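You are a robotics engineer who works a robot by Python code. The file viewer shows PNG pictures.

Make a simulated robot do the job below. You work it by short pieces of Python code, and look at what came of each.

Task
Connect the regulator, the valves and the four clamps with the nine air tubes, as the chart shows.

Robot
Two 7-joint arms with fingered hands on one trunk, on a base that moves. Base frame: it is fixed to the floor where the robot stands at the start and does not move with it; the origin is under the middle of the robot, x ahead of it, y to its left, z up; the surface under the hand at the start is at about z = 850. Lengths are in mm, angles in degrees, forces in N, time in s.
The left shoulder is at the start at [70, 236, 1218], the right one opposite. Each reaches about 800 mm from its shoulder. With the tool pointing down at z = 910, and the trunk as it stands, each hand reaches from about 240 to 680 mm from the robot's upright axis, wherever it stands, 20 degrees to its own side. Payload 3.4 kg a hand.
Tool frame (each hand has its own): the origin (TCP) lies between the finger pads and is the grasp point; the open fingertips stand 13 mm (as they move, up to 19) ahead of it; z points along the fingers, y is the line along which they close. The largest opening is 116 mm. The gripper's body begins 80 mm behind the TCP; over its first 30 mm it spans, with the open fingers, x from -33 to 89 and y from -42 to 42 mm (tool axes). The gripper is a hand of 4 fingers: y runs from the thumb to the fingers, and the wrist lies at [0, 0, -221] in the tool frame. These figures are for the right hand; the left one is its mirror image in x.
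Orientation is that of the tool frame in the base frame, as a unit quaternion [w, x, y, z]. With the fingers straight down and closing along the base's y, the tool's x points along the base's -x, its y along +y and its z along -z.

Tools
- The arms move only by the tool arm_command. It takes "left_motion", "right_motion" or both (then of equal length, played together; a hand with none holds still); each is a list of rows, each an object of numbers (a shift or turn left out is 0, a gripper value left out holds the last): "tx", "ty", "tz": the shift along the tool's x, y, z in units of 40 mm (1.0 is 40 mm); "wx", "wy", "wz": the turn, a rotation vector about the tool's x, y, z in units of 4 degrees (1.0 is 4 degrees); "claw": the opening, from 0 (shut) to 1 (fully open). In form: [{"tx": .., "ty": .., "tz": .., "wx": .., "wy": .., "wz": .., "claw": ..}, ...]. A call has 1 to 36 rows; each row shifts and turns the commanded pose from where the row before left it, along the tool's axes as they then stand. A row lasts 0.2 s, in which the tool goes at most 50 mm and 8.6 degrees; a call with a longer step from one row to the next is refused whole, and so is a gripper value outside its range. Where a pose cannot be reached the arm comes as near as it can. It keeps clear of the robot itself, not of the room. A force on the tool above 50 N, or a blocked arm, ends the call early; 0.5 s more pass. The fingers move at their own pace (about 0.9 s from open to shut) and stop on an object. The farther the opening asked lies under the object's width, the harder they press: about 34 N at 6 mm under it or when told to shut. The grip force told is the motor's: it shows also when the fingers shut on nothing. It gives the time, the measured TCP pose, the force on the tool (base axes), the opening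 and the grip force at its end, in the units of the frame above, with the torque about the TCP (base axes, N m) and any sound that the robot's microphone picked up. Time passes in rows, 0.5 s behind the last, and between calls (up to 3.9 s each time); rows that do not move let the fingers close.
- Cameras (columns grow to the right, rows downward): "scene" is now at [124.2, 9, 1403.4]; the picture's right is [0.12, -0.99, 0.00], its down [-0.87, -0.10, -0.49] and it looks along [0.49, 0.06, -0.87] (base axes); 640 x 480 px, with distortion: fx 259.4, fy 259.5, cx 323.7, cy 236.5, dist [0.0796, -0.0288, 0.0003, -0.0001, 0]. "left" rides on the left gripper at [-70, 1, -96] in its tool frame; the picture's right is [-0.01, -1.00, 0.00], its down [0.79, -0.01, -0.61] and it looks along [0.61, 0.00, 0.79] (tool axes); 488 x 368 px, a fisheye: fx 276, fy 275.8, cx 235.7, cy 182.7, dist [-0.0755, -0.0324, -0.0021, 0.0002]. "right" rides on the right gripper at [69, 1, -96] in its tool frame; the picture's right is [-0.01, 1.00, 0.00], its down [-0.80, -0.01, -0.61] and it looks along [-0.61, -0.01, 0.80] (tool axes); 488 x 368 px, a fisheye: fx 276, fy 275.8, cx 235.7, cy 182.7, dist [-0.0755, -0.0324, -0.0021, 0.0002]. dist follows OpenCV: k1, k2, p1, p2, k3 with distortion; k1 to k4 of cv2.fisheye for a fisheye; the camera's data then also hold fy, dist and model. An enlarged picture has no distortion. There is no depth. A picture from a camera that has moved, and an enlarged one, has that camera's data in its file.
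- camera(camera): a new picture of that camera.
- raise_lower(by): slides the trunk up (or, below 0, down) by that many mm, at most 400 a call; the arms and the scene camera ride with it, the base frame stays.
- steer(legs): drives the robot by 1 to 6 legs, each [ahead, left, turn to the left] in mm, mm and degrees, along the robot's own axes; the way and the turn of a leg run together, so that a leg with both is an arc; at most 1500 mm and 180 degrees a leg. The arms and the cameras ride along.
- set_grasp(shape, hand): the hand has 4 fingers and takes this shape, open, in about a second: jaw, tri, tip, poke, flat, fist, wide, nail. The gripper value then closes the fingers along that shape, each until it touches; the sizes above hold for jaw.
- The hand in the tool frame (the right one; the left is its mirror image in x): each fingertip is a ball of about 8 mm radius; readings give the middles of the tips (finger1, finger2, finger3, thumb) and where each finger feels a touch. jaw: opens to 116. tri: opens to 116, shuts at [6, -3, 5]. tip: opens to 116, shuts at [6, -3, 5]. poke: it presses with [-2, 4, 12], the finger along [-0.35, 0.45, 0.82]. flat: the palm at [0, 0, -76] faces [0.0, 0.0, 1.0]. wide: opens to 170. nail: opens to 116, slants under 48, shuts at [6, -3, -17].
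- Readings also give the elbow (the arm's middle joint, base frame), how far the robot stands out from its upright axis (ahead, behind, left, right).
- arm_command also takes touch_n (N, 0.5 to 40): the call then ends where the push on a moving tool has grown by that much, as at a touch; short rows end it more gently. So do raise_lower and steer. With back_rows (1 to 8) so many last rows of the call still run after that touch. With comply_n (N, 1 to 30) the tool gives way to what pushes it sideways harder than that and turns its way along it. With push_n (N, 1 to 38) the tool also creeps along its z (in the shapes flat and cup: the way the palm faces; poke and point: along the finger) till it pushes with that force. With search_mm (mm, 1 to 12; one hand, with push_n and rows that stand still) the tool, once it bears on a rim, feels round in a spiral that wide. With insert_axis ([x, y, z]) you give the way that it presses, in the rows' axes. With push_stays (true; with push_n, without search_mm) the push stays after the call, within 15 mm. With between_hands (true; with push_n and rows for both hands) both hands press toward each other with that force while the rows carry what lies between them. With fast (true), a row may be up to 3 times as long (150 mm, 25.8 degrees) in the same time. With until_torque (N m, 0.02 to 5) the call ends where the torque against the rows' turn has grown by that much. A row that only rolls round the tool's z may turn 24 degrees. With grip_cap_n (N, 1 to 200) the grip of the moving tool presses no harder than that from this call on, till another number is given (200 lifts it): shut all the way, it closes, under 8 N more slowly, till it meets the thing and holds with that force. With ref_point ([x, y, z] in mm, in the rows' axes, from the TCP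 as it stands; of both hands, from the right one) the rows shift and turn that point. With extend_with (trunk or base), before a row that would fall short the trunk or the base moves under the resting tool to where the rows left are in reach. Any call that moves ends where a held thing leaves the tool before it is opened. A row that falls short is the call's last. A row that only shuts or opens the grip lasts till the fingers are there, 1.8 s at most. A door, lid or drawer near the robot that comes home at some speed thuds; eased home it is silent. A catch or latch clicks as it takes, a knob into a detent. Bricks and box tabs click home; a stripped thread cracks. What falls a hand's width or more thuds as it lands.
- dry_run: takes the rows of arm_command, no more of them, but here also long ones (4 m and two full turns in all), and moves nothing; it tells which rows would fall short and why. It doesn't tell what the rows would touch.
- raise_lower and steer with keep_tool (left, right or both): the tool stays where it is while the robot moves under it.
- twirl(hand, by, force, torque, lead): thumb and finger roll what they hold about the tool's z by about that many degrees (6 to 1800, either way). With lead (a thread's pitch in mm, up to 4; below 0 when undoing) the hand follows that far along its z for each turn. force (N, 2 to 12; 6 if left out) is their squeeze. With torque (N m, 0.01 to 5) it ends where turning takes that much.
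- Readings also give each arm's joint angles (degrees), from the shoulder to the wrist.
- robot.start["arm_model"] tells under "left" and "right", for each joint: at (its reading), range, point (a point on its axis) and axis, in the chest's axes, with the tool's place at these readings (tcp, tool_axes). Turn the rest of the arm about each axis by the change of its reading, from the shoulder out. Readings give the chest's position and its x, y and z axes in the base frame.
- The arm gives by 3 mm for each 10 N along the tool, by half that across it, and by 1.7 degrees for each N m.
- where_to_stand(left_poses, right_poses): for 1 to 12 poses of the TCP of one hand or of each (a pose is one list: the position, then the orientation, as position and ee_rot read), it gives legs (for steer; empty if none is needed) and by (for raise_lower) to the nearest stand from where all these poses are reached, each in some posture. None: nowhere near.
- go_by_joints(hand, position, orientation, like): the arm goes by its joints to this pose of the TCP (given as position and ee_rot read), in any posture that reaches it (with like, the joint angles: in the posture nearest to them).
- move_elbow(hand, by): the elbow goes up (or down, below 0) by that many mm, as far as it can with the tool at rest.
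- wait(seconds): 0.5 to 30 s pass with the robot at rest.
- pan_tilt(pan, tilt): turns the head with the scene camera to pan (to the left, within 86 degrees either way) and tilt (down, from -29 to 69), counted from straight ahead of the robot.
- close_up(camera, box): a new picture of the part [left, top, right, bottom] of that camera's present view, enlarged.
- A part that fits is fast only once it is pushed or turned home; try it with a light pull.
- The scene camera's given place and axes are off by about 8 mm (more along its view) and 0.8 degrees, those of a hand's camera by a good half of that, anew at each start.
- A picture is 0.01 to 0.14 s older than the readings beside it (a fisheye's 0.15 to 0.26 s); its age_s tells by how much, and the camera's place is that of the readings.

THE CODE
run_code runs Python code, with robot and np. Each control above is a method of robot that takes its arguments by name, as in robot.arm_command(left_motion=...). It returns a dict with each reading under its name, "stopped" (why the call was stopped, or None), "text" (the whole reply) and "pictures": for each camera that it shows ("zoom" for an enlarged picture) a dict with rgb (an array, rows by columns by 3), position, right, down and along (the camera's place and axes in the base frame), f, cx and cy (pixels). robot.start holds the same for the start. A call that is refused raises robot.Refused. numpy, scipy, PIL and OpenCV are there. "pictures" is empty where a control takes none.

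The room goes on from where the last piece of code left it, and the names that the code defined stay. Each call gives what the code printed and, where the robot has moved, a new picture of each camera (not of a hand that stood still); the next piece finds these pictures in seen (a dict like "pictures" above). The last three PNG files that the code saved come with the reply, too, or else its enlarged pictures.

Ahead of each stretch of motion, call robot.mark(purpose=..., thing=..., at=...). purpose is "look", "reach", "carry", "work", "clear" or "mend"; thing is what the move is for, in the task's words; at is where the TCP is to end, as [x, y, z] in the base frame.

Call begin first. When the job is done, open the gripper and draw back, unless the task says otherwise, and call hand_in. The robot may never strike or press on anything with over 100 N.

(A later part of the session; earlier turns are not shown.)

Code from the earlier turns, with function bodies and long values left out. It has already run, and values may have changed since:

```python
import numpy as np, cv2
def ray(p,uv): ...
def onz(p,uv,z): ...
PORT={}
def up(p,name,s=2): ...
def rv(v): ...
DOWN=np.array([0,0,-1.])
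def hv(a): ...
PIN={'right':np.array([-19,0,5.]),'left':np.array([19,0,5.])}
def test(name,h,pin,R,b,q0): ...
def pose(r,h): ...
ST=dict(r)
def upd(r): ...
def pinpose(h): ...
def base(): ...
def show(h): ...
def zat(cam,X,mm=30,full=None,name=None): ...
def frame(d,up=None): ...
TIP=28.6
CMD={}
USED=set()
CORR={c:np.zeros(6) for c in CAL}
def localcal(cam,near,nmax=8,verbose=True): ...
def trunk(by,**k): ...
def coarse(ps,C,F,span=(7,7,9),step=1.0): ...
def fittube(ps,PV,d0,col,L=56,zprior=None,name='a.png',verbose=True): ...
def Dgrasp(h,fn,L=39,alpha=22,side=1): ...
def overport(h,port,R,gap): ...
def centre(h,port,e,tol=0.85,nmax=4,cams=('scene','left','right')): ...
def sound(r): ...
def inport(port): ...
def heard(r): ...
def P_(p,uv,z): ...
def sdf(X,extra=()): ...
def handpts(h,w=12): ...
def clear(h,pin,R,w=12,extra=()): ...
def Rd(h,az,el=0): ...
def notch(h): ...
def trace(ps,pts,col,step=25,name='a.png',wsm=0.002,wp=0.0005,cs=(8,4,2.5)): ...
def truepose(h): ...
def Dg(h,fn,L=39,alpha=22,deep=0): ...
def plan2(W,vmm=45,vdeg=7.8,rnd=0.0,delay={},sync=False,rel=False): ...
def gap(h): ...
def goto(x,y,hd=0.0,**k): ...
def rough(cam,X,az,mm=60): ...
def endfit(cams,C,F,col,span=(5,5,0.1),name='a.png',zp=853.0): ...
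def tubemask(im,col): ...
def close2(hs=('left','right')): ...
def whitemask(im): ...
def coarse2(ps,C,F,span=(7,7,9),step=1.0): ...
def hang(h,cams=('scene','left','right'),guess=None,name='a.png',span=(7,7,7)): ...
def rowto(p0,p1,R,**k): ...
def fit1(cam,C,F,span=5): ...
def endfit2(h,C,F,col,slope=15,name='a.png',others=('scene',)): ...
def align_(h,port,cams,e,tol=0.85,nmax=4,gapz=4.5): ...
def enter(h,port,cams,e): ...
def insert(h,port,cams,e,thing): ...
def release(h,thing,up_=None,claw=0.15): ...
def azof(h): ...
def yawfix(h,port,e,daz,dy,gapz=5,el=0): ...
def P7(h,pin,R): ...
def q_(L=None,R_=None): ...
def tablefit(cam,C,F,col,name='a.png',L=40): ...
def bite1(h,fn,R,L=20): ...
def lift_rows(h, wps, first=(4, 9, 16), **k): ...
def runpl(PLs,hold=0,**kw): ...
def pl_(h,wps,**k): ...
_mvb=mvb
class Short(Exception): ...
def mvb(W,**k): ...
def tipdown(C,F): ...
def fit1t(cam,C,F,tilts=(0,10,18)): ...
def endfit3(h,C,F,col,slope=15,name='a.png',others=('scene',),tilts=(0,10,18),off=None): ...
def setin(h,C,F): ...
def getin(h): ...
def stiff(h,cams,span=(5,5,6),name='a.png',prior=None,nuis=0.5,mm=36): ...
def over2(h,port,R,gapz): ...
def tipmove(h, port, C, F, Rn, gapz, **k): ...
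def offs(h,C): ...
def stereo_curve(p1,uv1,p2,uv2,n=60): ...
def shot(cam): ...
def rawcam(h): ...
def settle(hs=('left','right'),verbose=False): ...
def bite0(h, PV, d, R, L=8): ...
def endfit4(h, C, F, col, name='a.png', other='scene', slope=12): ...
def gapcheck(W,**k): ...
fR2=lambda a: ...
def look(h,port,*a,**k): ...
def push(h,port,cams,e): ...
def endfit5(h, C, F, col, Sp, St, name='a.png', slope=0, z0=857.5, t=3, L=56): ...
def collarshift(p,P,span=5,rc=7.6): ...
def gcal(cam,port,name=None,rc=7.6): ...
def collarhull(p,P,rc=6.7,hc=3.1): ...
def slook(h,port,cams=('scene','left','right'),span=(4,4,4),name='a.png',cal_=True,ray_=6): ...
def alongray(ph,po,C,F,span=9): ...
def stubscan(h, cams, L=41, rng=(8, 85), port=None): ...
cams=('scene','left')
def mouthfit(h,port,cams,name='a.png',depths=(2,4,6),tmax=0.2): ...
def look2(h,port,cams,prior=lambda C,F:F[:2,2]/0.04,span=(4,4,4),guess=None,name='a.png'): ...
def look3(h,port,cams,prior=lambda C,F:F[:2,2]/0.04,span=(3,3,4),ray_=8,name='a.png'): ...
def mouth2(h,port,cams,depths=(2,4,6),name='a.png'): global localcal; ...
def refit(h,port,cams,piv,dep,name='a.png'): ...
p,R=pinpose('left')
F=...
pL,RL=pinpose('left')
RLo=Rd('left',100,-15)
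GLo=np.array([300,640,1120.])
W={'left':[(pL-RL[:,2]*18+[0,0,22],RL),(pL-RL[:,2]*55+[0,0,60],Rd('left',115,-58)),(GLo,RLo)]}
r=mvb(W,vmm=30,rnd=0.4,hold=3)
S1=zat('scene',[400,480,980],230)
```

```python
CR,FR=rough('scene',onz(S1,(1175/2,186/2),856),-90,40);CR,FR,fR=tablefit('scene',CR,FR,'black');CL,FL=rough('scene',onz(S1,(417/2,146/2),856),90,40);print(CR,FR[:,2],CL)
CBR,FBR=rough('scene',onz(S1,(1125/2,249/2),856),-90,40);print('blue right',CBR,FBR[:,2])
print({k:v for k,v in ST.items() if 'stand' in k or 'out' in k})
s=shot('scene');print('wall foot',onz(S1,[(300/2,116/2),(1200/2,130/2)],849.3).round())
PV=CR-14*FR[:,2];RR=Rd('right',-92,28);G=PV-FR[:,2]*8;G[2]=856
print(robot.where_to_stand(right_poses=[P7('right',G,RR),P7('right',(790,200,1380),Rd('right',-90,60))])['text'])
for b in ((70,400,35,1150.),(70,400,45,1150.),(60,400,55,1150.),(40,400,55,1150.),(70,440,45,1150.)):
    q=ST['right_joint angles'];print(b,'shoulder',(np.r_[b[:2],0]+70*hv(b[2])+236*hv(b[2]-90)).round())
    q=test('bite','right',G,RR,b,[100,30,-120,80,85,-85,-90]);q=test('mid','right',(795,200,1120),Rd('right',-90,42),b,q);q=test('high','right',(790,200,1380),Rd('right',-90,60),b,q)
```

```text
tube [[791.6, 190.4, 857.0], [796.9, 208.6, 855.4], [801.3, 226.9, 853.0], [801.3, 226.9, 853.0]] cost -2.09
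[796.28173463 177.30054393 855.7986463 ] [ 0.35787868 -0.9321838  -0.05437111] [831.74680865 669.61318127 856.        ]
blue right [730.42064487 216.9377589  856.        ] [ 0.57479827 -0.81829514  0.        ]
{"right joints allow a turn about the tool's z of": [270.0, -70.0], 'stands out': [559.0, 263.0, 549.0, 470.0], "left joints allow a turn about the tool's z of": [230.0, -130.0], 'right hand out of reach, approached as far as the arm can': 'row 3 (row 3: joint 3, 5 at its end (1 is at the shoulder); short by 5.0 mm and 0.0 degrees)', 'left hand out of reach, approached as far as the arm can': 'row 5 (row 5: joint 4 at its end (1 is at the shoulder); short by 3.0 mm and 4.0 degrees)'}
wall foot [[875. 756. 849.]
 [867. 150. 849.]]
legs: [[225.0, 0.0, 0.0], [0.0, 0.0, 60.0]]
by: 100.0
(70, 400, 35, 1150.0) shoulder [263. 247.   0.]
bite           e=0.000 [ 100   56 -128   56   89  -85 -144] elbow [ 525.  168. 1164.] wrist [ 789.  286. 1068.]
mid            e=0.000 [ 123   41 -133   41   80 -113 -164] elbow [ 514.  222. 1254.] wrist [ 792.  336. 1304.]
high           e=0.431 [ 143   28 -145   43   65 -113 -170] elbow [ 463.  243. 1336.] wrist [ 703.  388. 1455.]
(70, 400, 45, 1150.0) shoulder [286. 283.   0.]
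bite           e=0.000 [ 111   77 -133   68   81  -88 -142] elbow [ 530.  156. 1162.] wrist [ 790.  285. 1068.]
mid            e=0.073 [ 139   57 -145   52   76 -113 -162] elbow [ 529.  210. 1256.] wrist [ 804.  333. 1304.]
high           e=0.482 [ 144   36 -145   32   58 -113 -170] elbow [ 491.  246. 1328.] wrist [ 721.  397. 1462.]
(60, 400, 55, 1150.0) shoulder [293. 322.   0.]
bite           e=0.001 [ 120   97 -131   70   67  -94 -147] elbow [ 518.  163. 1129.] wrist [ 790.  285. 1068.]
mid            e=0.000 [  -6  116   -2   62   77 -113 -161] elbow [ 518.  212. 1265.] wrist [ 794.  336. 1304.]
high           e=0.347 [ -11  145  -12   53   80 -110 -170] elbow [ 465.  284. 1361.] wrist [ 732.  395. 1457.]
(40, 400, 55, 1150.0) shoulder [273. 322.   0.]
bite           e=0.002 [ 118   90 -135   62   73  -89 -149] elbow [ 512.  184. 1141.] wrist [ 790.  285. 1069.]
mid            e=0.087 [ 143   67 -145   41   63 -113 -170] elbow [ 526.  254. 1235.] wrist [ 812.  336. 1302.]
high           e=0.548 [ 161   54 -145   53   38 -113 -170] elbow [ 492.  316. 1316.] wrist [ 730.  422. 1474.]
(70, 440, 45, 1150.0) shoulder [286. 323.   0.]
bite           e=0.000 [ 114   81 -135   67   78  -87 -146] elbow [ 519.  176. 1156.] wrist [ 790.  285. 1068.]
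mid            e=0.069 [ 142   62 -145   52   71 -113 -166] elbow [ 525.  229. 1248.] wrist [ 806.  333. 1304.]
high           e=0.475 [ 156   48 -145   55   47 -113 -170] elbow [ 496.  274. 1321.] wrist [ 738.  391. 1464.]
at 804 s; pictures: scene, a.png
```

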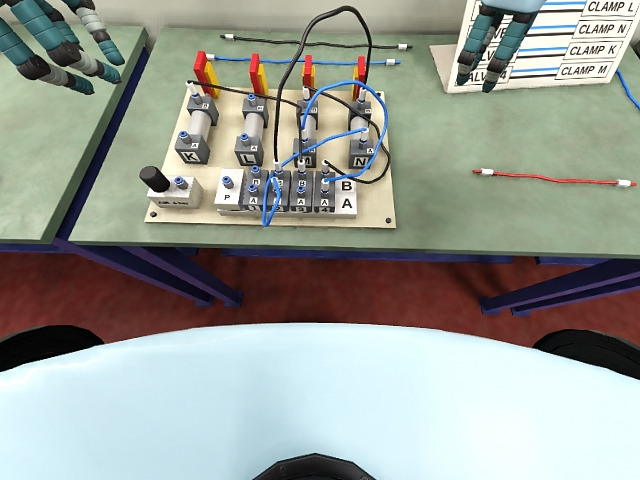

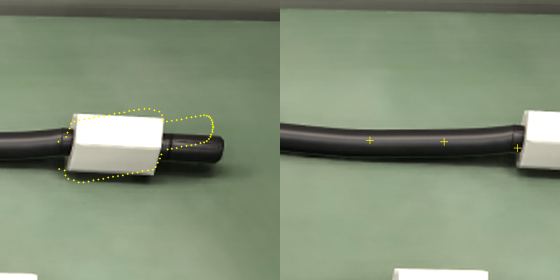

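```python
print([k for k in robot.start if k not in('pictures',)])
print(robot.start['text'][:1800])
for z in (1380,1500,1600,1700,1800): print(z,robot.where_to_stand(right_poses=[P7('right',(380,200,z),Rd('right',-120,20))])['text'].replace('\n',' '))
```

```text
['stopped', 'text', 'time', 'left_position', 'left_ee_rot', 'left_ft_force', 'left_torque', 'left_grip_width', 'left_grip_force', 'left_shape', 'left_fingertips', 'left_joint angles', 'left_elbow', 'right_position', 'right_ee_rot', 'right_ft_force', 'right_torque', 'right_grip_width', 'right_grip_force', 'right_shape', 'right_fingertips', 'right_joint angles', 'right_elbow', 'trunk travel left (down, up)', 'robot x, y, heading', 'stands out', 'chest position', 'chest axes', 'head pan, tilt', 'arm_model']
time: 0.0
left_position: [367.6, 187.1, 1209.2]
left_ee_rot: [0.0, 0.0, 1.0, -0.001]
left_ft_force: [0.0, -0.6, -0.5]
left_torque: [0.0, -0.04, -0.02]
left_grip_width: 115.9
left_grip_force: 0.1
left_shape: jaw
left_fingertips: [[-19.0, 66.0, 4.9], [19.1, 65.9, 4.9], [18.3, -65.8, 5.0], [-18.9, -66.6, 4.6]]
left_joint angles: [111.5, 51.2, -73.3, 113.0, -62.6, 114.0, -20.2]
left_elbow: [244.9, 432.6, 1298.2]
right_position: [275.1, -71.4, 1226.6]
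right_ee_rot: [0.0, 0.0, 1.0, 0.0]
right_ft_force: [0.3, -0.1, 0.3]
right_torque: [0.0, -0.01, 0.0]
right_grip_width: 116.1
right_grip_force: 0.0
right_shape: jaw
right_fingertips: [[19.9, 66.4, 5.0], [-19.1, 66.5, 4.3], [-18.6, -66.8, 4.9], [19.3, -66.1, 4.9]]
right_joint angles: [106.6, 26.9, -58.3, 117.8, 124.3, -115.1, 13.0]
right_elbow: [309.9, -335.5, 1307.8]
trunk travel left (down, up): [-725.0, 215.0]
robot x, y, heading: [-0.3, -0.1, 0.1]
stands out: [463.0, 263.0, 502.0, 407.0]
chest position: [2.1, -0.7, 1217.2]
chest axes: [[1.0, 0.0, -0.0024], [0.0, 1.0, -0.0005], [0.0024, 0.0005, 1.0]]
head pan, tilt: [6.7, 60.5]
1380 legs: [[75.0, 75.0, 0.0]] by: 200.0
1500 legs: [[150.0, 150.0, 0.0], [0.0, 0.0, 15.0]] by: 200.0
1600 legs: [[225.0, 0.0, 0.0], [0.0, 0.0, 60.0]] by: 200.0
1700 legs: None by: None
1800 legs: None by: None
at 804 s; pictures: scene
```

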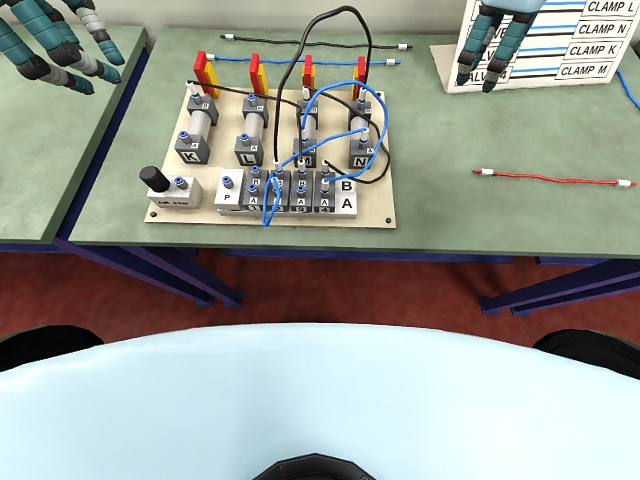

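```python
PV=np.array([797,190,856.]);RR=Rd('right',-93,28);G=PV+[0,8,0]
robot.mark(purpose='reach',thing='black air tube (valve 1 B - clamp L B), right end',at=(G-RR@PIN['right']).tolist())
r=trunk(35);r=goto(62,425,0)
show('right')
r=upd(robot.steer(legs=[[0,-15,33]],keep_tool='right'));settle()
for hh in CMD: CMD[hh]=pose(ST,hh)
print(base(),r.get('heard'));show('right');show('left')
W={'right':[(np.array([730,215,1020.]),Rd('right',-105,18),0.13),(G+[0,28,85],RR),(G-RR[:,2]*28,RR)]}
_mvb(W,rnd=0.5,dryrun=True)
```

```text
base (59.0, 428.4, 0.4, 1189.0) gaps 28.9 34.8 None
right pinch [ 564.2  216.1 1097.7] z [-0.059 -0.085 -0.995] F [0.1, -0.4, -0.4] w 17.4 gf 0.0 q [98.1, 42.2, -76.2, 87.5, 94.5, -115.2, -98.9] elbow [346.4, 26.6, 1225.9]
(58.7, 420.7, 21.6, 1186.7) None
right pinch [ 565.1  217.7 1098.8] z [-0.055 -0.086 -0.995] F [0.0, 0.0, -0.1] w 17.4 gf 0.1 q [115.5, 78.7, -92.3, 109.7, 102.5, -115.4, -91.6] elbow [377.6, 6.7, 1224.2]
left pinch [ 362.   790.2 1155. ] z [ 0.138 -0.216 -0.967] F [0.4, -0.3, 0.5] w 12.7 gf 0.1 q [139.8, 67.0, -114.0, 107.3, -56.3, 94.2, 51.7] elbow [36.5, 921.6, 1282.0]
11 rows
right hand would fall short: row 8, 9, 11 (row 8: the arm is stretched; short by 9.0 mm and 1.0 degrees; no clear posture reaches the last pose from here; it does with the base 100.0 mm ahead and 0.0 to the left; it does with the tool turned by [-1.0, -26.0, 14.0] degrees about the base axes; with extend_with the robot looks for a place from which the rows are in reach)
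right fingertips at the last pose, as now bent (base frame): [[778.0, 181.0, 901.0], [780.0, 215.0, 883.0], [814.0, 214.0, 884.0], [812.0, 180.0, 900.0]]
at 811 s; pictures: scene, right, left
```

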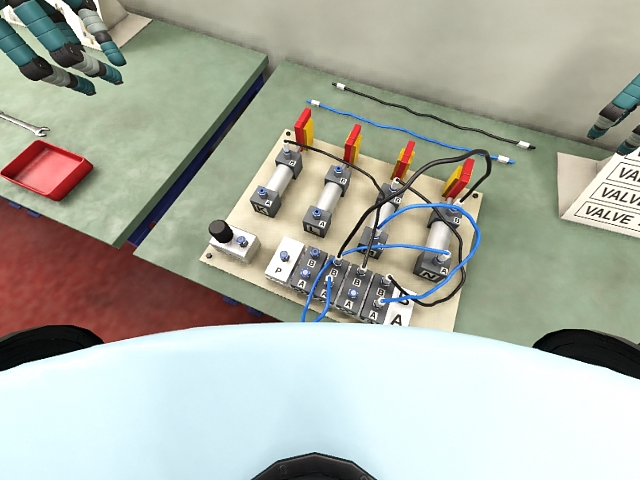

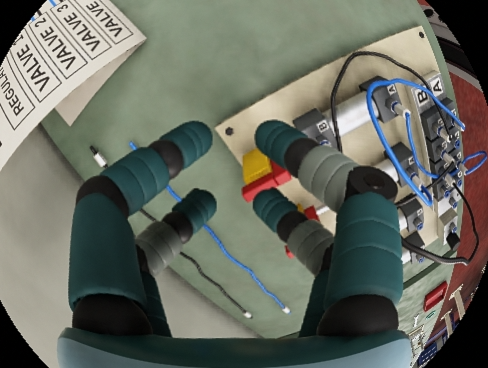

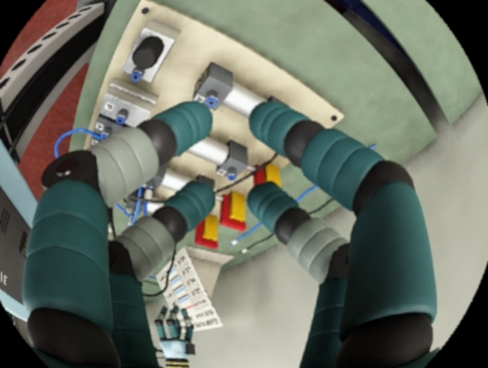

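```python
print(r['text'][:300]);CORR['scene']=np.zeros(6);localcal('scene',PORT['LB'],8)
CR,FR=rough('scene',(796,177),-90,30);FR=frame(hv(-93));CR,FR,fR=tablefit('scene',CR,FR,'black');PV=CR-14*FR[:,2];print(PV,FR[:,2]);CORR['right']=np.zeros(6)
G=PV-FR[:,2]*8;G[2]=856;RR=Rd('right',np.degrees(np.arctan2(FR[1,2],FR[0,2])),28)
r=mvb({'right':[(np.array([725,218,985.]),Rd('right',-103,18),0.13)]})
r=upd(robot.steer(legs=[[8,-8,13]],keep_tool='right'));settle()
for hh in CMD: CMD[hh]=pose(ST,hh)
print(base());show('right')
W={'right':[(G+[-8,28,75],RR),(G-RR[:,2]*28,RR)]};_mvb(W,rnd=0.4,vmm=35,dryrun=True)
_mvb({'right':[(G+[-8,28,75],RR),(G-[0,0,3],RR)]},rnd=0.4,vmm=35,dryrun=True)
```

```text
time: 810.8
left_position: [352.5, 807.9, 1160.6]
left_ee_rot: [0.062, 0.867, -0.481, 0.113]
left_ft_force: [0.4, -0.3, 0.5]
left_torque: [-0.01, 0.01, 0.04]
left_grip_width: 12.7
left_grip_force: 0.1
left_shape: jaw
left_fingertips: [[-18.2, 14.3, 5.4], [19.2, 14.0, 3.5], [18.8, -14.9, 3.8], [-18.9
scene ['LB', 'LA', 'KA', '1B', 'P', '1A', 'R', '3A'] [ 0.1  0.  -0.1 -0.   0.3 -0.3] rms 0.1
tube [[796.5, 191.1, 856.2], [798.6, 209.9, 854.1], [800.7, 228.7, 852.3], [800.7, 228.7, 852.3]] cost -2.4
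[796.55632736 191.12397727 856.21982162] [-0.03290188 -0.99898995 -0.03060295]
right pinch [723.2 217.2 983.9] z [-0.074 -0.303 -0.95 ] F [0.7, 0.5, 0.1] w 15.5 gf 0.0 q [100.5, 49.0, -103.5, 62.5, 86.3, -101.5, -133.9] elbow [468.8, 119.6, 1215.9]
  err [-1.8 -0.7 -1. ] gap 31.3
(68.9, 414.7, 34.7, 1190.2)
right pinch [725.5 218.6 983.1] z [-0.068 -0.302 -0.951] F [0.7, -0.4, -0.8] w 15.5 gf 0.1 q [102.0, 77.2, -101.3, 82.8, 81.5, -104.9, -128.4] elbow [482.1, 95.3, 1203.3]
7 rows
every row is in reach
right fingertips at the last pose, as now bent (base frame): [[779.0, 182.0, 902.0], [780.0, 215.0, 884.0], [811.0, 215.0, 885.0], [810.0, 182.0, 902.0]]
7 rows
every row is in reach
right fingertips at the last pose, as now bent (base frame): [[779.0, 169.0, 874.0], [779.0, 202.0, 857.0], [810.0, 202.0, 857.0], [810.0, 169.0, 875.0]]
at 816 s; pictures: scene, right, left, a.png
```

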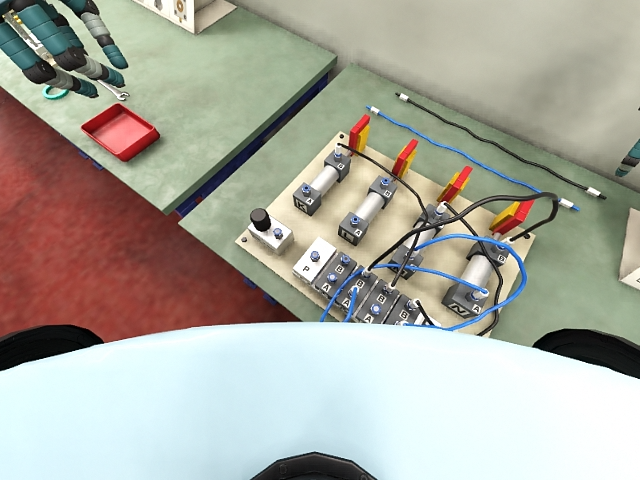

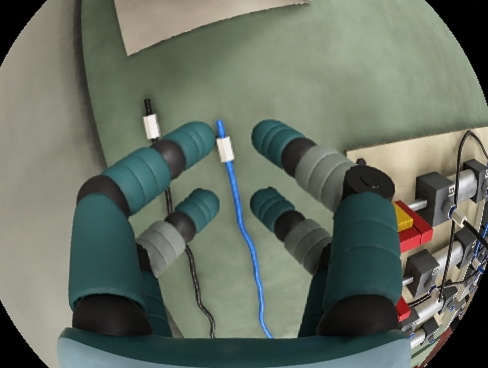

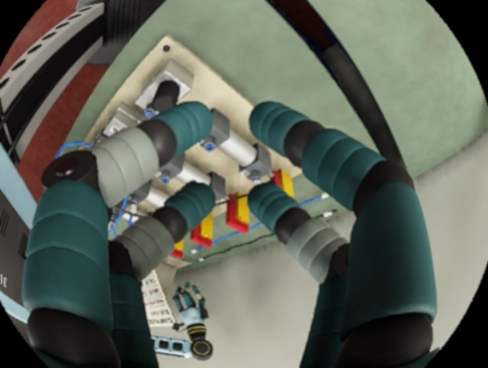

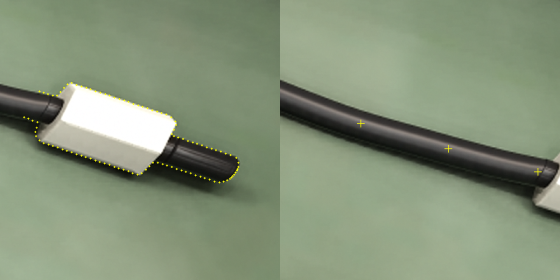

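```python
r=mvb(W,rnd=0.4,vmm=35,hold=3);settle(('right',))
CR,FR,fR=tablefit('right',CR,FR,'black');print(CR-14*FR[:,2],FR[:,2])
```

```text
right pinch [795.9 211.3 879.7] z [-0.013 -0.467 -0.884] F [-0.2, 0.3, 0.2] w 15.5 gf 0.0 q [86.0, 56.8, -104.9, 52.2, 76.1, -89.4, -145.6] elbow [526.1, 181.7, 1172.3]
  err [-1.3 -1.  -1.1] gap 31.3
tube [[799.1, 193.3, 856.4], [800.3, 212.1, 854.2], [801.6, 230.9, 852.1], [801.6, 230.9, 852.1]] cost -2.17
[799.19937397 193.26857728 856.44927686] [-0.07205279 -0.99627632 -0.0473486 ]
at 818 s; pictures: scene, right, a.png
```

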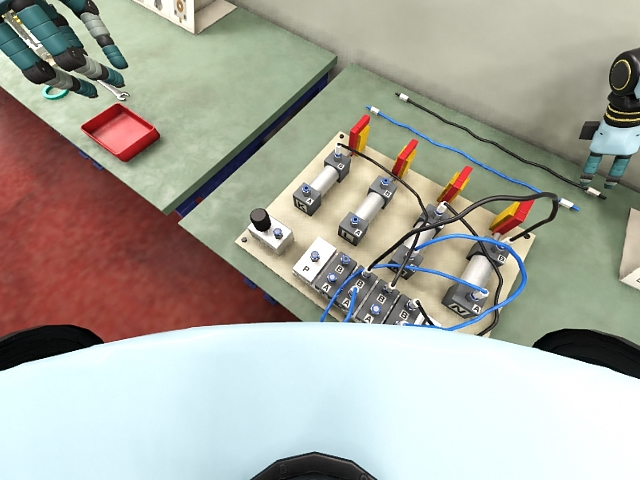

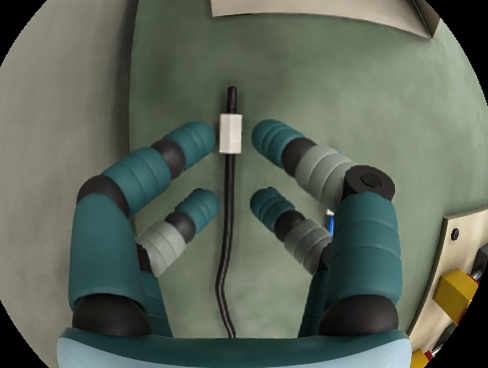

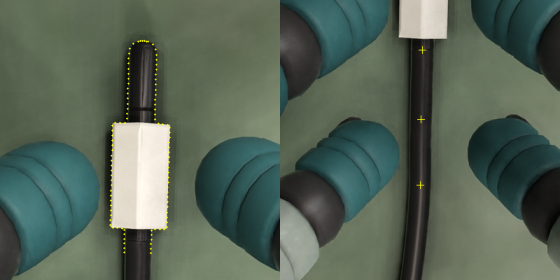

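```python
RR=Rd('right',-94,28);d=FR[:,2]*[1,1,0];d/=np.linalg.norm(d)
pR=bite0('right',CR-14*FR[:,2],d,RR,L=6.5)
r=mvb({'right':[(pR+[0,0,18],RR)]},vmm=8,hold=3)
up(zat('right',pR+[0,-5,18],40),'a.png',1);print(ST['right_fingertips'])
```

```text
right pinch [798.5 197.7 856.5] z [-0.035 -0.467 -0.883] F [-0.8, -0.2, 0.9] w 15.5 gf 0.1 q [82.0, 54.4, -104.4, 45.6, 77.2, -86.6, -146.6] elbow [527.4, 195.6, 1160.3]
  err [-1.1 -0.4  1.7] gap 31.3
bite gap 15.8 [-2.0, 1.0, 6.9] tips [[789.7 199.3 858.2]
 [805.5 198.6 859.2]] target [799.7 199.8 856.4]
right pinch [796.8 197.6 872. ] z [-0.034 -0.472 -0.881] F [0.5, -0.1, 0.7] w 0.2 gf 5.4 q [84.2, 56.1, -104.0, 48.3, 76.1, -88.9, -146.3] elbow [526.5, 184.1, 1164.6]
  err [-0.6 -0.1 -3. ] gap 15.8
[[19.1, 6.0, 7.5], [-19.3, 7.7, 7.5], [-19.2, -8.1, 6.4], [18.0, -4.9, 5.9]]
at 823 s; pictures: scene, right, a.png
```

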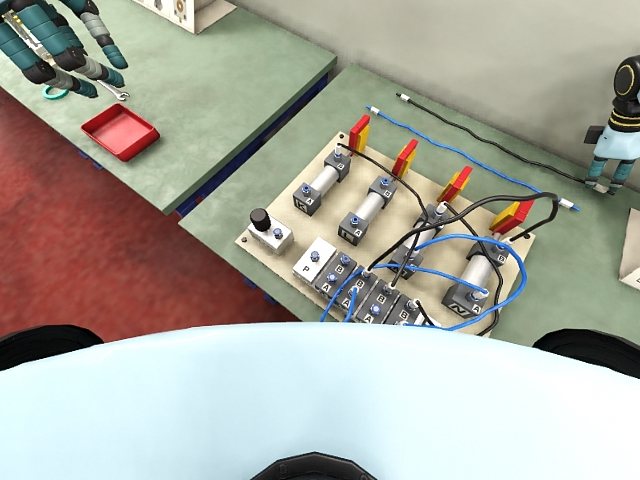

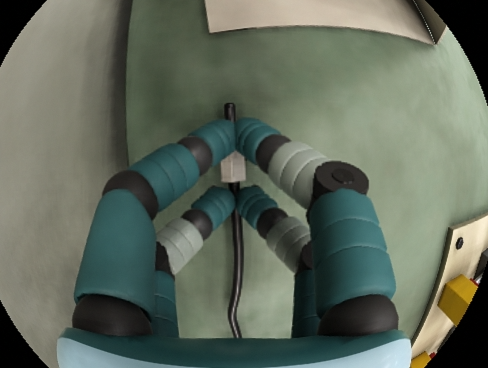

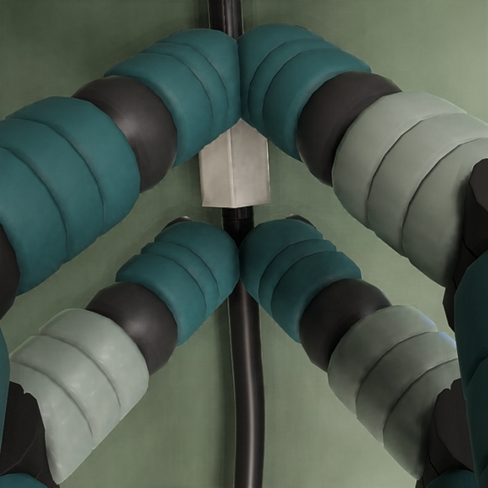

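```python
robot.mark(purpose='mend',thing='black air tube, right end gripped deeper',at=(pR-RR@PIN['right']).tolist())
r=mvb({'right':[(pR+[0,0,1.5],RR)]},vmm=9)
upd(robot.arm_command(right_motion=[{'claw':0.12}]))
RR=Rd('right',-94,5);r=mvb({'right':[(pR+[0,1,14],RR)]},vmm=6,hold=2);settle(('right',))
CR,FR,fR=tablefit('right',CR,FR,'black');d=FR[:,2]*[1,1,0];d/=np.linalg.norm(d);print(CR-14*FR[:,2],d)
def bite0(h,PV,d,R,L=8,z=854.0):
    G=PV-d*L+R[:,2]*3.5;G[2]=z
    mvb({h:[(G-R[:,2]*4,R),(G,R)]},vmm=13,rel=True)
    r=upd(robot.arm_command(**{h+'_motion':[{},{},{'claw':0.0}]},push_n=4,grip_cap_n=5));CMD[h]=pose(ST,h);p,R_=pose(ST,h)
    T=p+np.array(r[h+'_fingertips'])@R_.T;print('bite gap',gap(h),r[h+'_ft_force'],'tips',T[np.argsort(T[:,2])].round(1),'target',(PV-d*L).round(1));return pinpose(h)[0]
pR=bite0('right',CR-14*FR[:,2],d,RR,L=7)
r=mvb({'right':[(pR+[0,0,18],RR)]},vmm=8,hold=3)
up(zat('right',pR+[0,-10,18],40),'b.png',1);print(ST['right_fingertips'])
```

```text
right pinch [798.8 197.7 857.6] z [-0.035 -0.472 -0.881] F [-0.1, -2.0, 2.2] w 0.2 gf 5.3 q [81.8, 54.6, -103.6, 45.8, 76.5, -87.0, -146.5] elbow [526.7, 191.8, 1159.0]
  err [ 1.4 -0.  -0.9] gap 15.8
right pinch [797.5 198.7 869.4] z [-0.006 -0.093 -0.996] F [-0.6, -0.1, 0.7] w 13.5 gf 0.1 q [80.2, 67.6, -94.4, 51.7, 90.4, -79.1, -156.6] elbow [506.8, 135.4, 1166.0]
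  err [ 0.2 -0.  -1.6] gap 29.8
tube [[798.7, 193.1, 855.6], [799.3, 212.0, 854.0], [799.8, 230.9, 852.2], [799.8, 230.9, 852.2]] cost -1.86
[798.67830968 193.07835014 855.64988977] [-0.03234208 -0.99947686  0.        ]
right pinch [799.2 199.3 854.8] z [-0.004 -0.08  -0.997] F [-0.4, -1.0, 3.1] w 13.6 gf 0.1 q [77.9, 66.8, -94.0, 50.1, 91.7, -76.9, -157.5] elbow [506.2, 136.5, 1161.8]
  err [ 0.3 -0.6  0.7] gap 28.3
bite gap 16.3 [-0.2, -1.4, 6.5] tips [[806.3 199.8 859.8]
 [790.1 200.6 859.9]
 [784.2 163.6 863.2]
 [807.3 161.6 865.3]] target [798.9 200.1 855.6]
right pinch [798.2 199.9 871.5] z [-0.006 -0.087 -0.996] F [-0.6, -0.4, 0.1] w 0.8 gf 3.6 q [79.9, 67.7, -93.3, 51.8, 90.1, -79.5, -157.0] elbow [504.8, 130.9, 1168.5]
  err [-0.2  0.5 -3.4] gap 16.3
[[18.5, 5.8, 2.6], [-19.4, 8.6, 5.9], [-19.7, -7.7, 6.0], [18.5, -8.1, 3.3]]
at 831 s; pictures: scene, right, a.png, b.png
```

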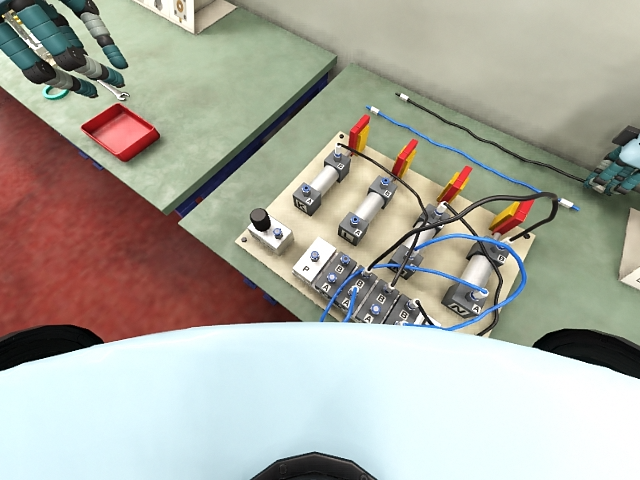

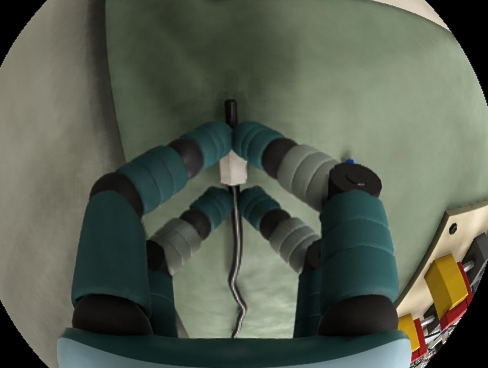

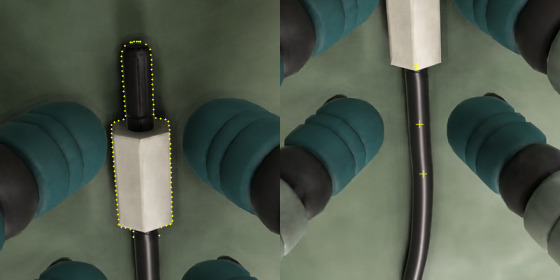

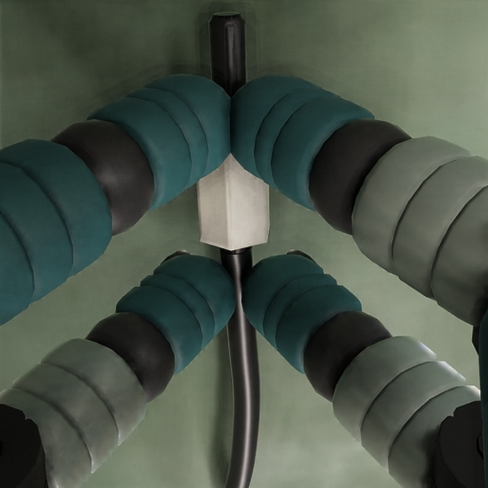

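```python
CMD['right']=pose(ST,'right')
robot.mark(purpose='carry',thing='black air tube, lifted out from behind the plate by its right end',at=[500,120,1390])
W={'right':[(np.array([795,205,960.]),Rd('right',-94,25)),(np.array([775,200,1110.]),Rd('right',-94,42))]}
_mvb(W,vmm=22,rnd=0.5,dryrun=True)
b=base();q=ST['right_joint angles']
for x,y in ((775,200),(650,170),(520,130)):
    for el in (30,42,55):
        q=test(f'{x} el{el}','right',(x,y,1110),Rd('right',-94,el),b,q)
```

```text
14 rows
every row is in reach
right fingertips at the last pose, as now bent (base frame): [[768.0, 177.0, 1140.0], [767.0, 204.0, 1113.0], [784.0, 202.0, 1113.0], [782.0, 176.0, 1140.0]]
775 el30       e=0.000 [ 123   56 -121   56   79 -113 -153] elbow [ 506.  169. 1272.] wrist [ 779.  295. 1319.]
775 el42       e=0.000 [ 123   49 -133   55   80 -113 -152] elbow [ 511.  198. 1282.] wrist [ 782.  336. 1294.]
775 el55       e=0.000 [ 122   41 -144   53   82 -113 -150] elbow [ 516.  233. 1285.] wrist [ 785.  374. 1258.]
650 el30       e=0.306 [ 151   72 -145   89   86 -113 -138] elbow [ 460.   87. 1267.] wrist [ 697.  276. 1304.]
650 el42       e=0.361 [ 145   67 -145   89   83 -113 -136] elbow [ 471.  107. 1278.] wrist [ 699.  310. 1280.]
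650 el55       e=0.444 [ 139   62 -145   88   79 -113 -134] elbow [ 484.  131. 1284.] wrist [ 704.  339. 1251.]
520 el30       e=0.954 [ 154   59 -145  124  112 -113  -93] elbow [ 447.   66. 1248.] wrist [ 480.  368. 1268.]
520 el42       e=0.940 [ 152   49 -145  130  116 -113  -85] elbow [ 450.   86. 1288.] wrist [ 450.  390. 1264.]
520 el55       e=0.846 [ 153   43 -145  142  120 -113  -78] elbow [ 455.  181. 1367.] wrist [ 415.  444. 1218.]
at 831 s; pictures: scene
```

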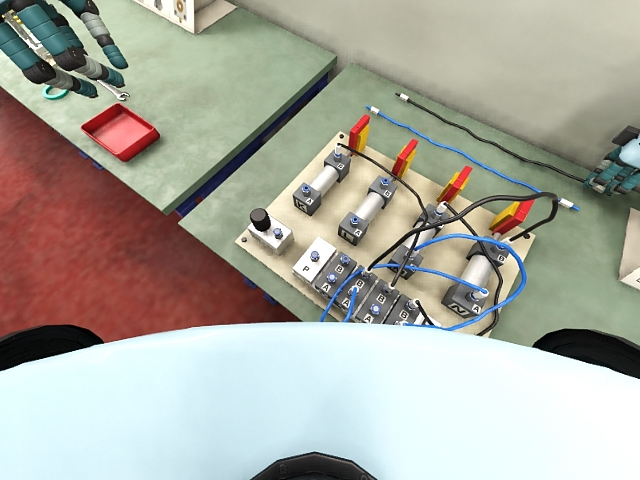

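```python
W={'right':[(np.array([796,205,960.]),Rd('right',-94,25)),(np.array([785,205,1125.]),Rd('right',-94,40))]}
_mvb(W,vmm=22,rnd=0.5,dryrun=True)
r=mvb(W,vmm=22,rnd=0.5,hold=1,grip_cap_n=6)
if gap('right')>15.2:
    r=trunk(min(245,ST['trunk travel left (down, up)'][1]-2));print(r.get('heard'));show('right');print(gap('right'),base())
up(shot('scene'),'a.png',1)
```

```text
15 rows
every row is in reach
right fingertips at the last pose, as now bent (base frame): [[778.0, 181.0, 1154.0], [777.0, 209.0, 1127.0], [794.0, 207.0, 1127.0], [792.0, 180.0, 1154.0]]
right pinch [ 785.9  206.1 1125.9] z [-0.049 -0.649 -0.76 ] F [-0.1, -0.6, -0.1] w 0.0 gf 5.9 q [118.7, 48.2, -121.8, 48.0, 73.7, -116.1, -156.1] elbow [520.7, 211.2, 1275.3]
  err [1.  1.2 1. ] gap 15.3
None
right pinch [ 785.   205.4 1364.5] z [-0.05  -0.647 -0.76 ] F [0.0, 0.0, -1.7] w 0.0 gf 6.3 q [120.2, 47.8, -124.7, 48.4, 75.8, -115.4, -155.8] elbow [521.0, 209.2, 1516.0]
15.3 (68.9, 414.7, 34.7, 1430.0)
at 838 s; pictures: scene, right, left, a.png
```

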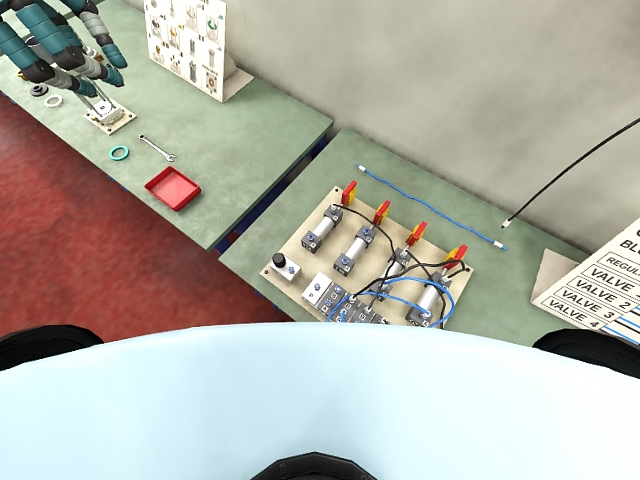

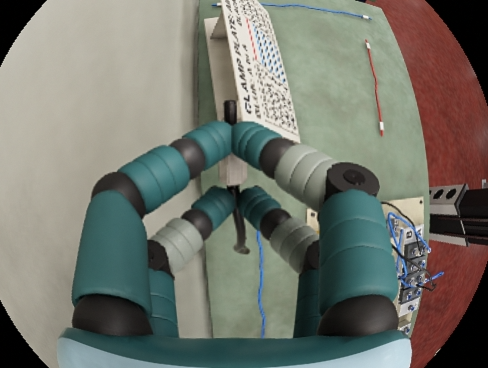

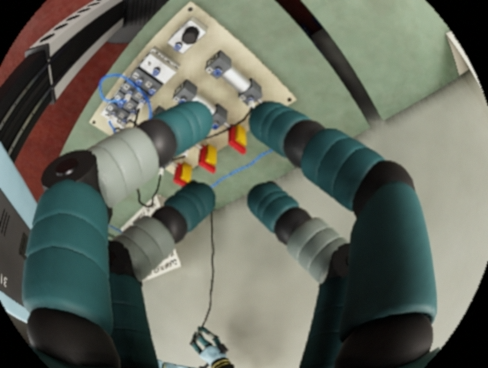

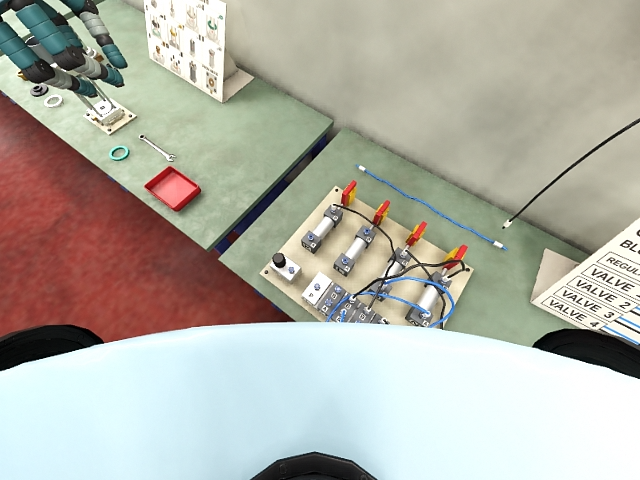

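```python
s=shot('scene');d=ray(s,(503,228))[0];o=s['position'];print('tip if x=785',(o+d*(785-o[0])/d[0]).round())
up(zat('scene',o+d*(785-o[0])/d[0]+[0,0,20],50),'a.png',1)
def arc(b,leg,n=8):
    out=[]
    for t in np.linspace(0,1,n+1):
        D=np.radians(leg[2]*t);a=np.radians(b[2])+D/2;k=t*np.sinc(D/2/np.pi);out.append((b[0]+k*(leg[0]*np.cos(a)-leg[1]*np.sin(a)),b[1]+k*(leg[0]*np.sin(a)+leg[1]*np.cos(a)),b[2]+leg[2]*t))
    return np.array(out)
def legto(b,x,y,hd):
    D=np.radians(hd-b[2]);a=np.radians(b[2])+D/2;k=np.sinc(D/2/np.pi);d=np.array([x-b[0],y-b[1]])/k;return [float(d[0]*np.cos(a)+d[1]*np.sin(a)),float(-d[0]*np.sin(a)+d[1]*np.cos(a)),float(hd-b[2])]
def ride(b,leg,X):
    rel=rv([0,0,-np.radians(b[2])])@(np.array(X)-[b[0],b[1],0]);return np.array([rv([0,0,np.radians(q[2])])@rel+[q[0],q[1],0] for q in arc(b,leg)])
b=base();X=pinpose('right')[0]
for tgt in ((-70,580,15),(-90,540,18),(-60,620,10)):
    print(tgt,ride(b,legto(b,*tgt),X)[:,:2].round().tolist())
    H=ride(b,legto(b,*tgt),X)[-1];q=ST['right_joint angles'];Rw=Rd('right',-94+tgt[2]-b[2],40)
    for t in (0,0.25,0.5,0.75,1):
        bb=np.array(tgt)*(1-t)+np.array([-16,150,0])*t;q=test(f'  t={t}','right',H,Rw,(*bb,1430),q)
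```

```text
tip if x=785 [785. 228. 869.]
(-70, 580, 15) [[785.0, 205.0], [755.0, 193.0], [724.0, 181.0], [693.0, 171.0], [662.0, 163.0], [630.0, 155.0], [598.0, 149.0], [566.0, 145.0], [534.0, 142.0]]
  t=0          e=0.000 [ 122   46 -130   47   80 -113 -156] elbow [ 281.  241. 1522.] wrist [ 584.  261. 1553.]
  t=0.25       e=0.001 [ 125   29 -141   53  102 -113 -142] elbow [ 290.  180. 1554.] wrist [ 583.  262. 1553.]
  t=0.5        e=0.022 [ 123    9 -145   47  119 -113 -135] elbow [ 297.  144. 1560.] wrist [ 578.  261. 1554.]
  t=0.75       e=0.120 [ 121   -9 -145   39  130 -113 -130] elbow [ 289.  100. 1549.] wrist [ 553.  252. 1556.]
  t=1          e=0.320 [ 122  -21 -145   31  142 -113 -126] elbow [ 275.   27. 1542.] wrist [ 527.  196. 1570.]
(-90, 540, 18) [[785.0, 205.0], [755.0, 192.0], [725.0, 181.0], [694.0, 170.0], [663.0, 160.0], [632.0, 152.0], [600.0, 145.0], [568.0, 139.0], [536.0, 134.0]]
  t=0          e=0.000 [ 122   46 -130   47   80 -113 -156] elbow [ 279.  219. 1522.] wrist [ 580.  256. 1553.]
  t=0.25       e=0.001 [ 124   29 -141   51  102 -112 -144] elbow [ 288.  167. 1552.] wrist [ 579.  256. 1553.]
  t=0.5        e=0.016 [ 122    8 -145   45  118 -113 -138] elbow [ 295.  136. 1555.] wrist [ 575.  256. 1553.]
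  t=0.75       e=0.109 [ 120   -9 -145   37  128 -113 -133] elbow [ 288.   95. 1545.] wrist [ 552.  248. 1555.]
  t=1          e=0.295 [ 121  -21 -145   31  140 -113 -129] elbow [ 276.   27. 1540.] wrist [ 528.  196. 1569.]
(-60, 620, 10) [[785.0, 205.0], [752.0, 189.0], [718.0, 175.0], [683.0, 163.0], [648.0, 153.0], [612.0, 144.0], [576.0, 138.0], [540.0, 133.0], [503.0, 131.0]]
  t=0          e=0.000 [ 122   46 -130   47   80 -113 -156] elbow [ 260.  251. 1522.] wrist [ 564.  246. 1553.]
  t=0.25       e=0.001 [ 128   32 -143   59  103 -113 -138] elbow [ 267.  175. 1562.] wrist [ 563.  246. 1553.]
  t=0.5        e=0.009 [ 128   13 -145   57  121 -113 -129] elbow [ 281.  129. 1577.] wrist [ 561.  246. 1553.]
  t=0.75       e=0.081 [ 126   -6 -145   49  134 -113 -123] elbow [ 280.   87. 1571.] wrist [ 544.  240. 1555.]
  t=1          e=0.235 [ 125  -21 -145   37  145 -113 -118] elbow [ 269.   27. 1554.] wrist [ 515.  206. 1564.]
at 841 s; pictures: a.png
```

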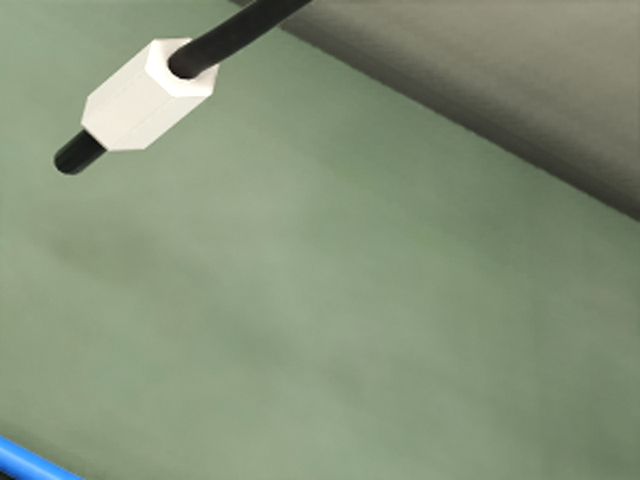

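```python
b=base();leg=legto(b,-135,465,25);print(ride(b,leg,X)[:,:2].round().tolist())
r=upd(robot.steer(legs=[leg]));settle()
for hh in CMD: CMD[hh]=pose(ST,hh)
print(base(),r.get('heard'),gap('right'));show('right')
pR,RR=pinpose('right');GRh=np.array([415,-205,1122.]);RRh=Rd('right',-103,36)
W={'right':[(pR+[-22,-62,-18],Rd('right',-104,40)),(pR+[-60,-190,-95],Rd('right',-104,40)),(GRh,RRh)]}
_mvb(W,vmm=24,rnd=0.8,dryrun=True)
q=ST['right_joint angles']
for t in (0,0.33,0.66,1):
    bb=np.array(base()[:3])*(1-t)+np.array([-16,120,0])*t;q=test(f'  t={t}','right',GRh,RRh,(*bb,1430),q)
q=test('low','right',GRh,RRh,(-16,120,0,1215),q)
```

```text
[[785.0, 205.0], [755.0, 195.0], [724.0, 185.0], [693.0, 175.0], [662.0, 166.0], [630.0, 158.0], [599.0, 151.0], [567.0, 144.0], [536.0, 138.0]]
(-131.0, 462.4, 25.0, 1430.7) None 15.3
right pinch [ 541.5  136.5 1364.5] z [-0.159 -0.63  -0.761] F [0.2, 0.3, -0.8] w 0.0 gf 5.7 q [120.1, 47.5, -124.7, 47.9, 75.8, -115.4, -156.0] elbow [276.5, 187.3, 1517.7]
21 rows
right hand would fall short: row 20 (row 20: joint 3, 7 at its end (1 is at the shoulder); short by 9.0 mm and 1.0 degrees; another posture of the arm reaches the last pose; with extend_with the robot looks for a place from which the rows are in reach)
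right fingertips at the last pose, as now bent (base frame): [[402.0, -231.0, 1150.0], [405.0, -202.0, 1125.0], [421.0, -205.0, 1125.0], [414.0, -234.0, 1149.0]]
  t=0          e=0.049 [ 112   87 -145   47   73  -67 -170] elbow [ 178.   45. 1419.] wrist [ 435.  -81. 1314.]
  t=0.33       e=0.000 [ 122   87 -144   81   62  -85 -150] elbow [ 153. -108. 1426.] wrist [ 439.  -91. 1320.]
  t=0.66       e=0.000 [ 117   67 -144   99   73  -89 -127] elbow [ 200. -213. 1465.] wrist [ 438.  -90. 1320.]
  t=1          e=0.001 [ 108   42 -133  103   84  -91 -109] elbow [ 265. -283. 1479.] wrist [ 438.  -90. 1320.]
low            e=0.000 [ 134   45 -126  104  100 -113 -122] elbow [ 214. -294. 1349.] wrist [ 438.  -90. 1320.]
at 844 s; pictures: scene, right, left
```

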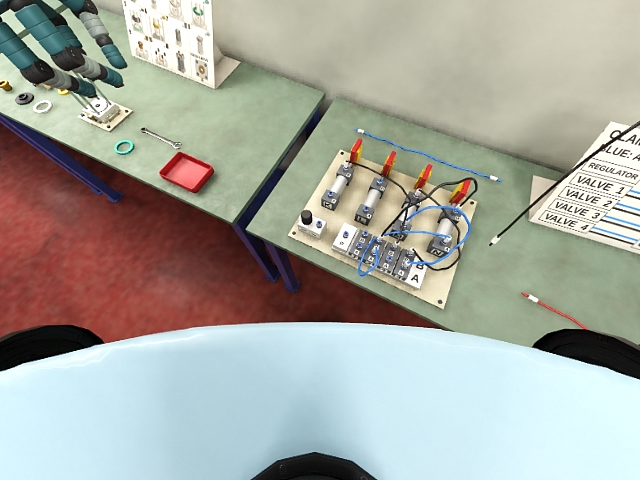

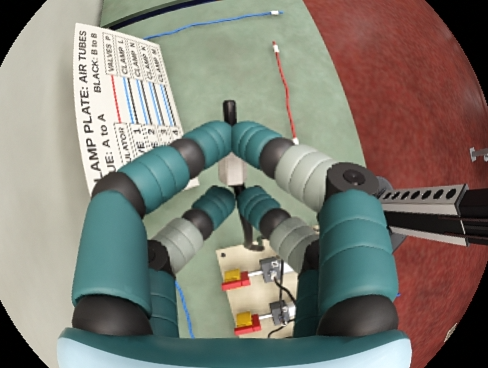

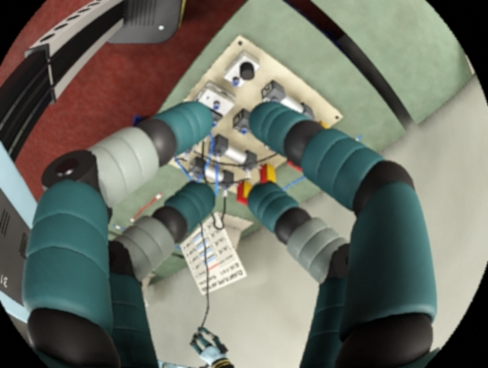

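```python
GRh=np.array([410,-182,1128.]);RRh=Rd('right',-112,34)
W={'right':[(pR+[-22,-58,-18],Rd('right',-106,40)),(pR+[-68,-180,-95],Rd('right',-108,40)),(GRh,RRh)]}
st,pl,rows=plan2(W,24,7.8,0.8,{},False,False);t=robot.dry_run(right_motion=rows['right'])['text'];print(t[:200])
robot.mark(purpose='carry',thing='black air tube, lower end laid on the table so it can be gripped',at=(GRh-RRh@PIN['right']).tolist())
if 'every row' in t:
    r=mvb(W,vmm=24,rnd=0.8,hold=1);up(zat('scene',(520,110,870),130),'a.png',1)
```

```text
every row is in reach
right fingertips at the last pose, as now bent (base frame): [[392.0, -207.0, 1154.0], [402.0, -178.0, 1131.0], [416.0, -184.0, 1131.0], [404.0, -212.0, 1154.0]]
right pinch [ 407.8 -182.6 1128.9] z [-0.207 -0.518 -0.83 ] F [0.2, 0.2, 0.6] w 0.0 gf 3.4 q [106.4, 86.2, -135.4, 44.7, 77.0, -74.7, -167.9] elbow [183.9, 48.8, 1421.3]
  err [-2.3 -0.7  0.9] gap 16.1
at 853 s; pictures: scene, right, a.png
```

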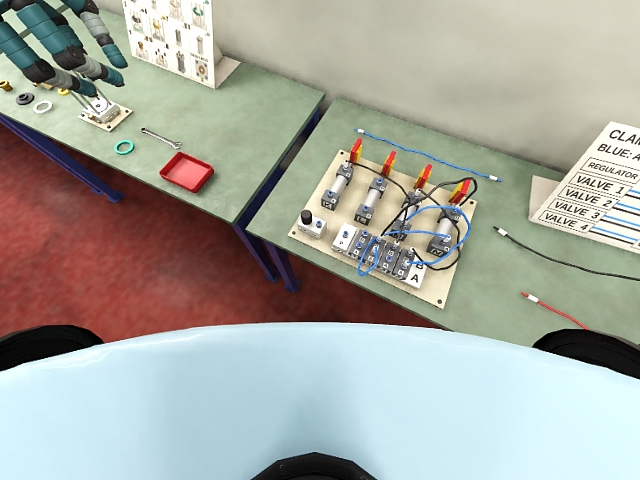

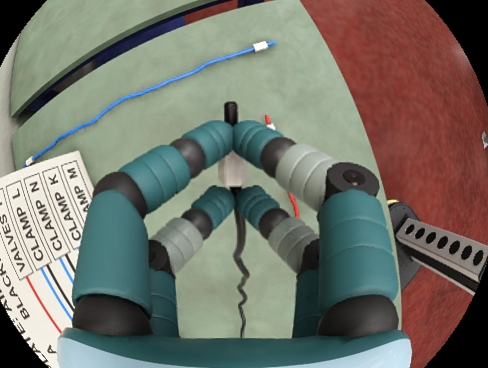

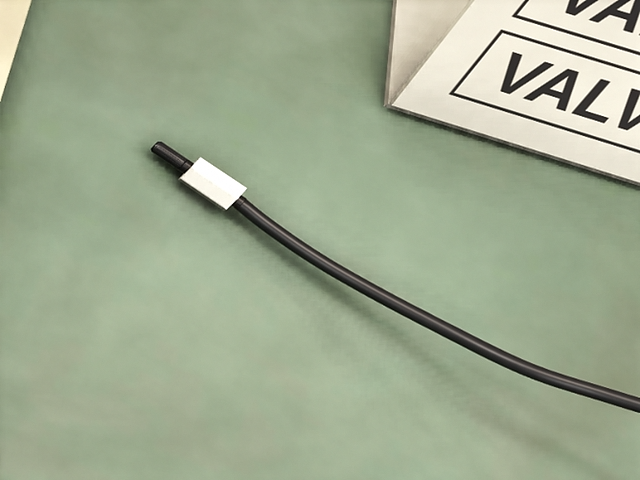

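```python
robot.mark(purpose='reach',thing='black air tube, left end',at=[500,110,875])
r=upd(robot.steer(legs=[legto(base(),-10,110,0)],keep_tool='right'));print(base(),r.get('heard'),gap('right'))
r=upd(robot.raise_lower(by=-215,keep_tool='right'));print(base(),r.get('heard'),gap('right'));settle()
for hh in CMD: CMD[hh]=pose(ST,hh)
show('right');show('left');CORR['scene']=np.zeros(6);CORR['left']=np.zeros(6)
CL,FL=rough('scene',(520,160),70,45);print(CL,FL[:,2])
```

```text
(-8.6, 101.3, -0.6, 1424.4) None 17.3
(-8.6, 101.4, -0.6, 1209.2) None 17.3
right pinch [ 408.7 -190.9 1130.1] z [-0.213 -0.519 -0.828] F [-0.8, 0.4, -0.1] w 0.0 gf 3.2 q [134.5, 41.2, -123.6, 101.8, 109.3, -115.4, -111.3] elbow [226.8, -296.4, 1353.5]
left pinch [ 412.7  335.6 1180. ] z [ 0.046 -0.253 -0.966] F [0.0, 0.4, 0.3] w 12.7 gf 0.1 q [139.8, 67.0, -113.4, 107.1, -56.1, 94.7, 51.9] elbow [160.5, 578.0, 1304.4]
[531.1673679  147.96637091 856.        ] [0.38665294 0.9222253  0.        ]
at 866 s; pictures: scene, right, left, 3882_zoom.png
```

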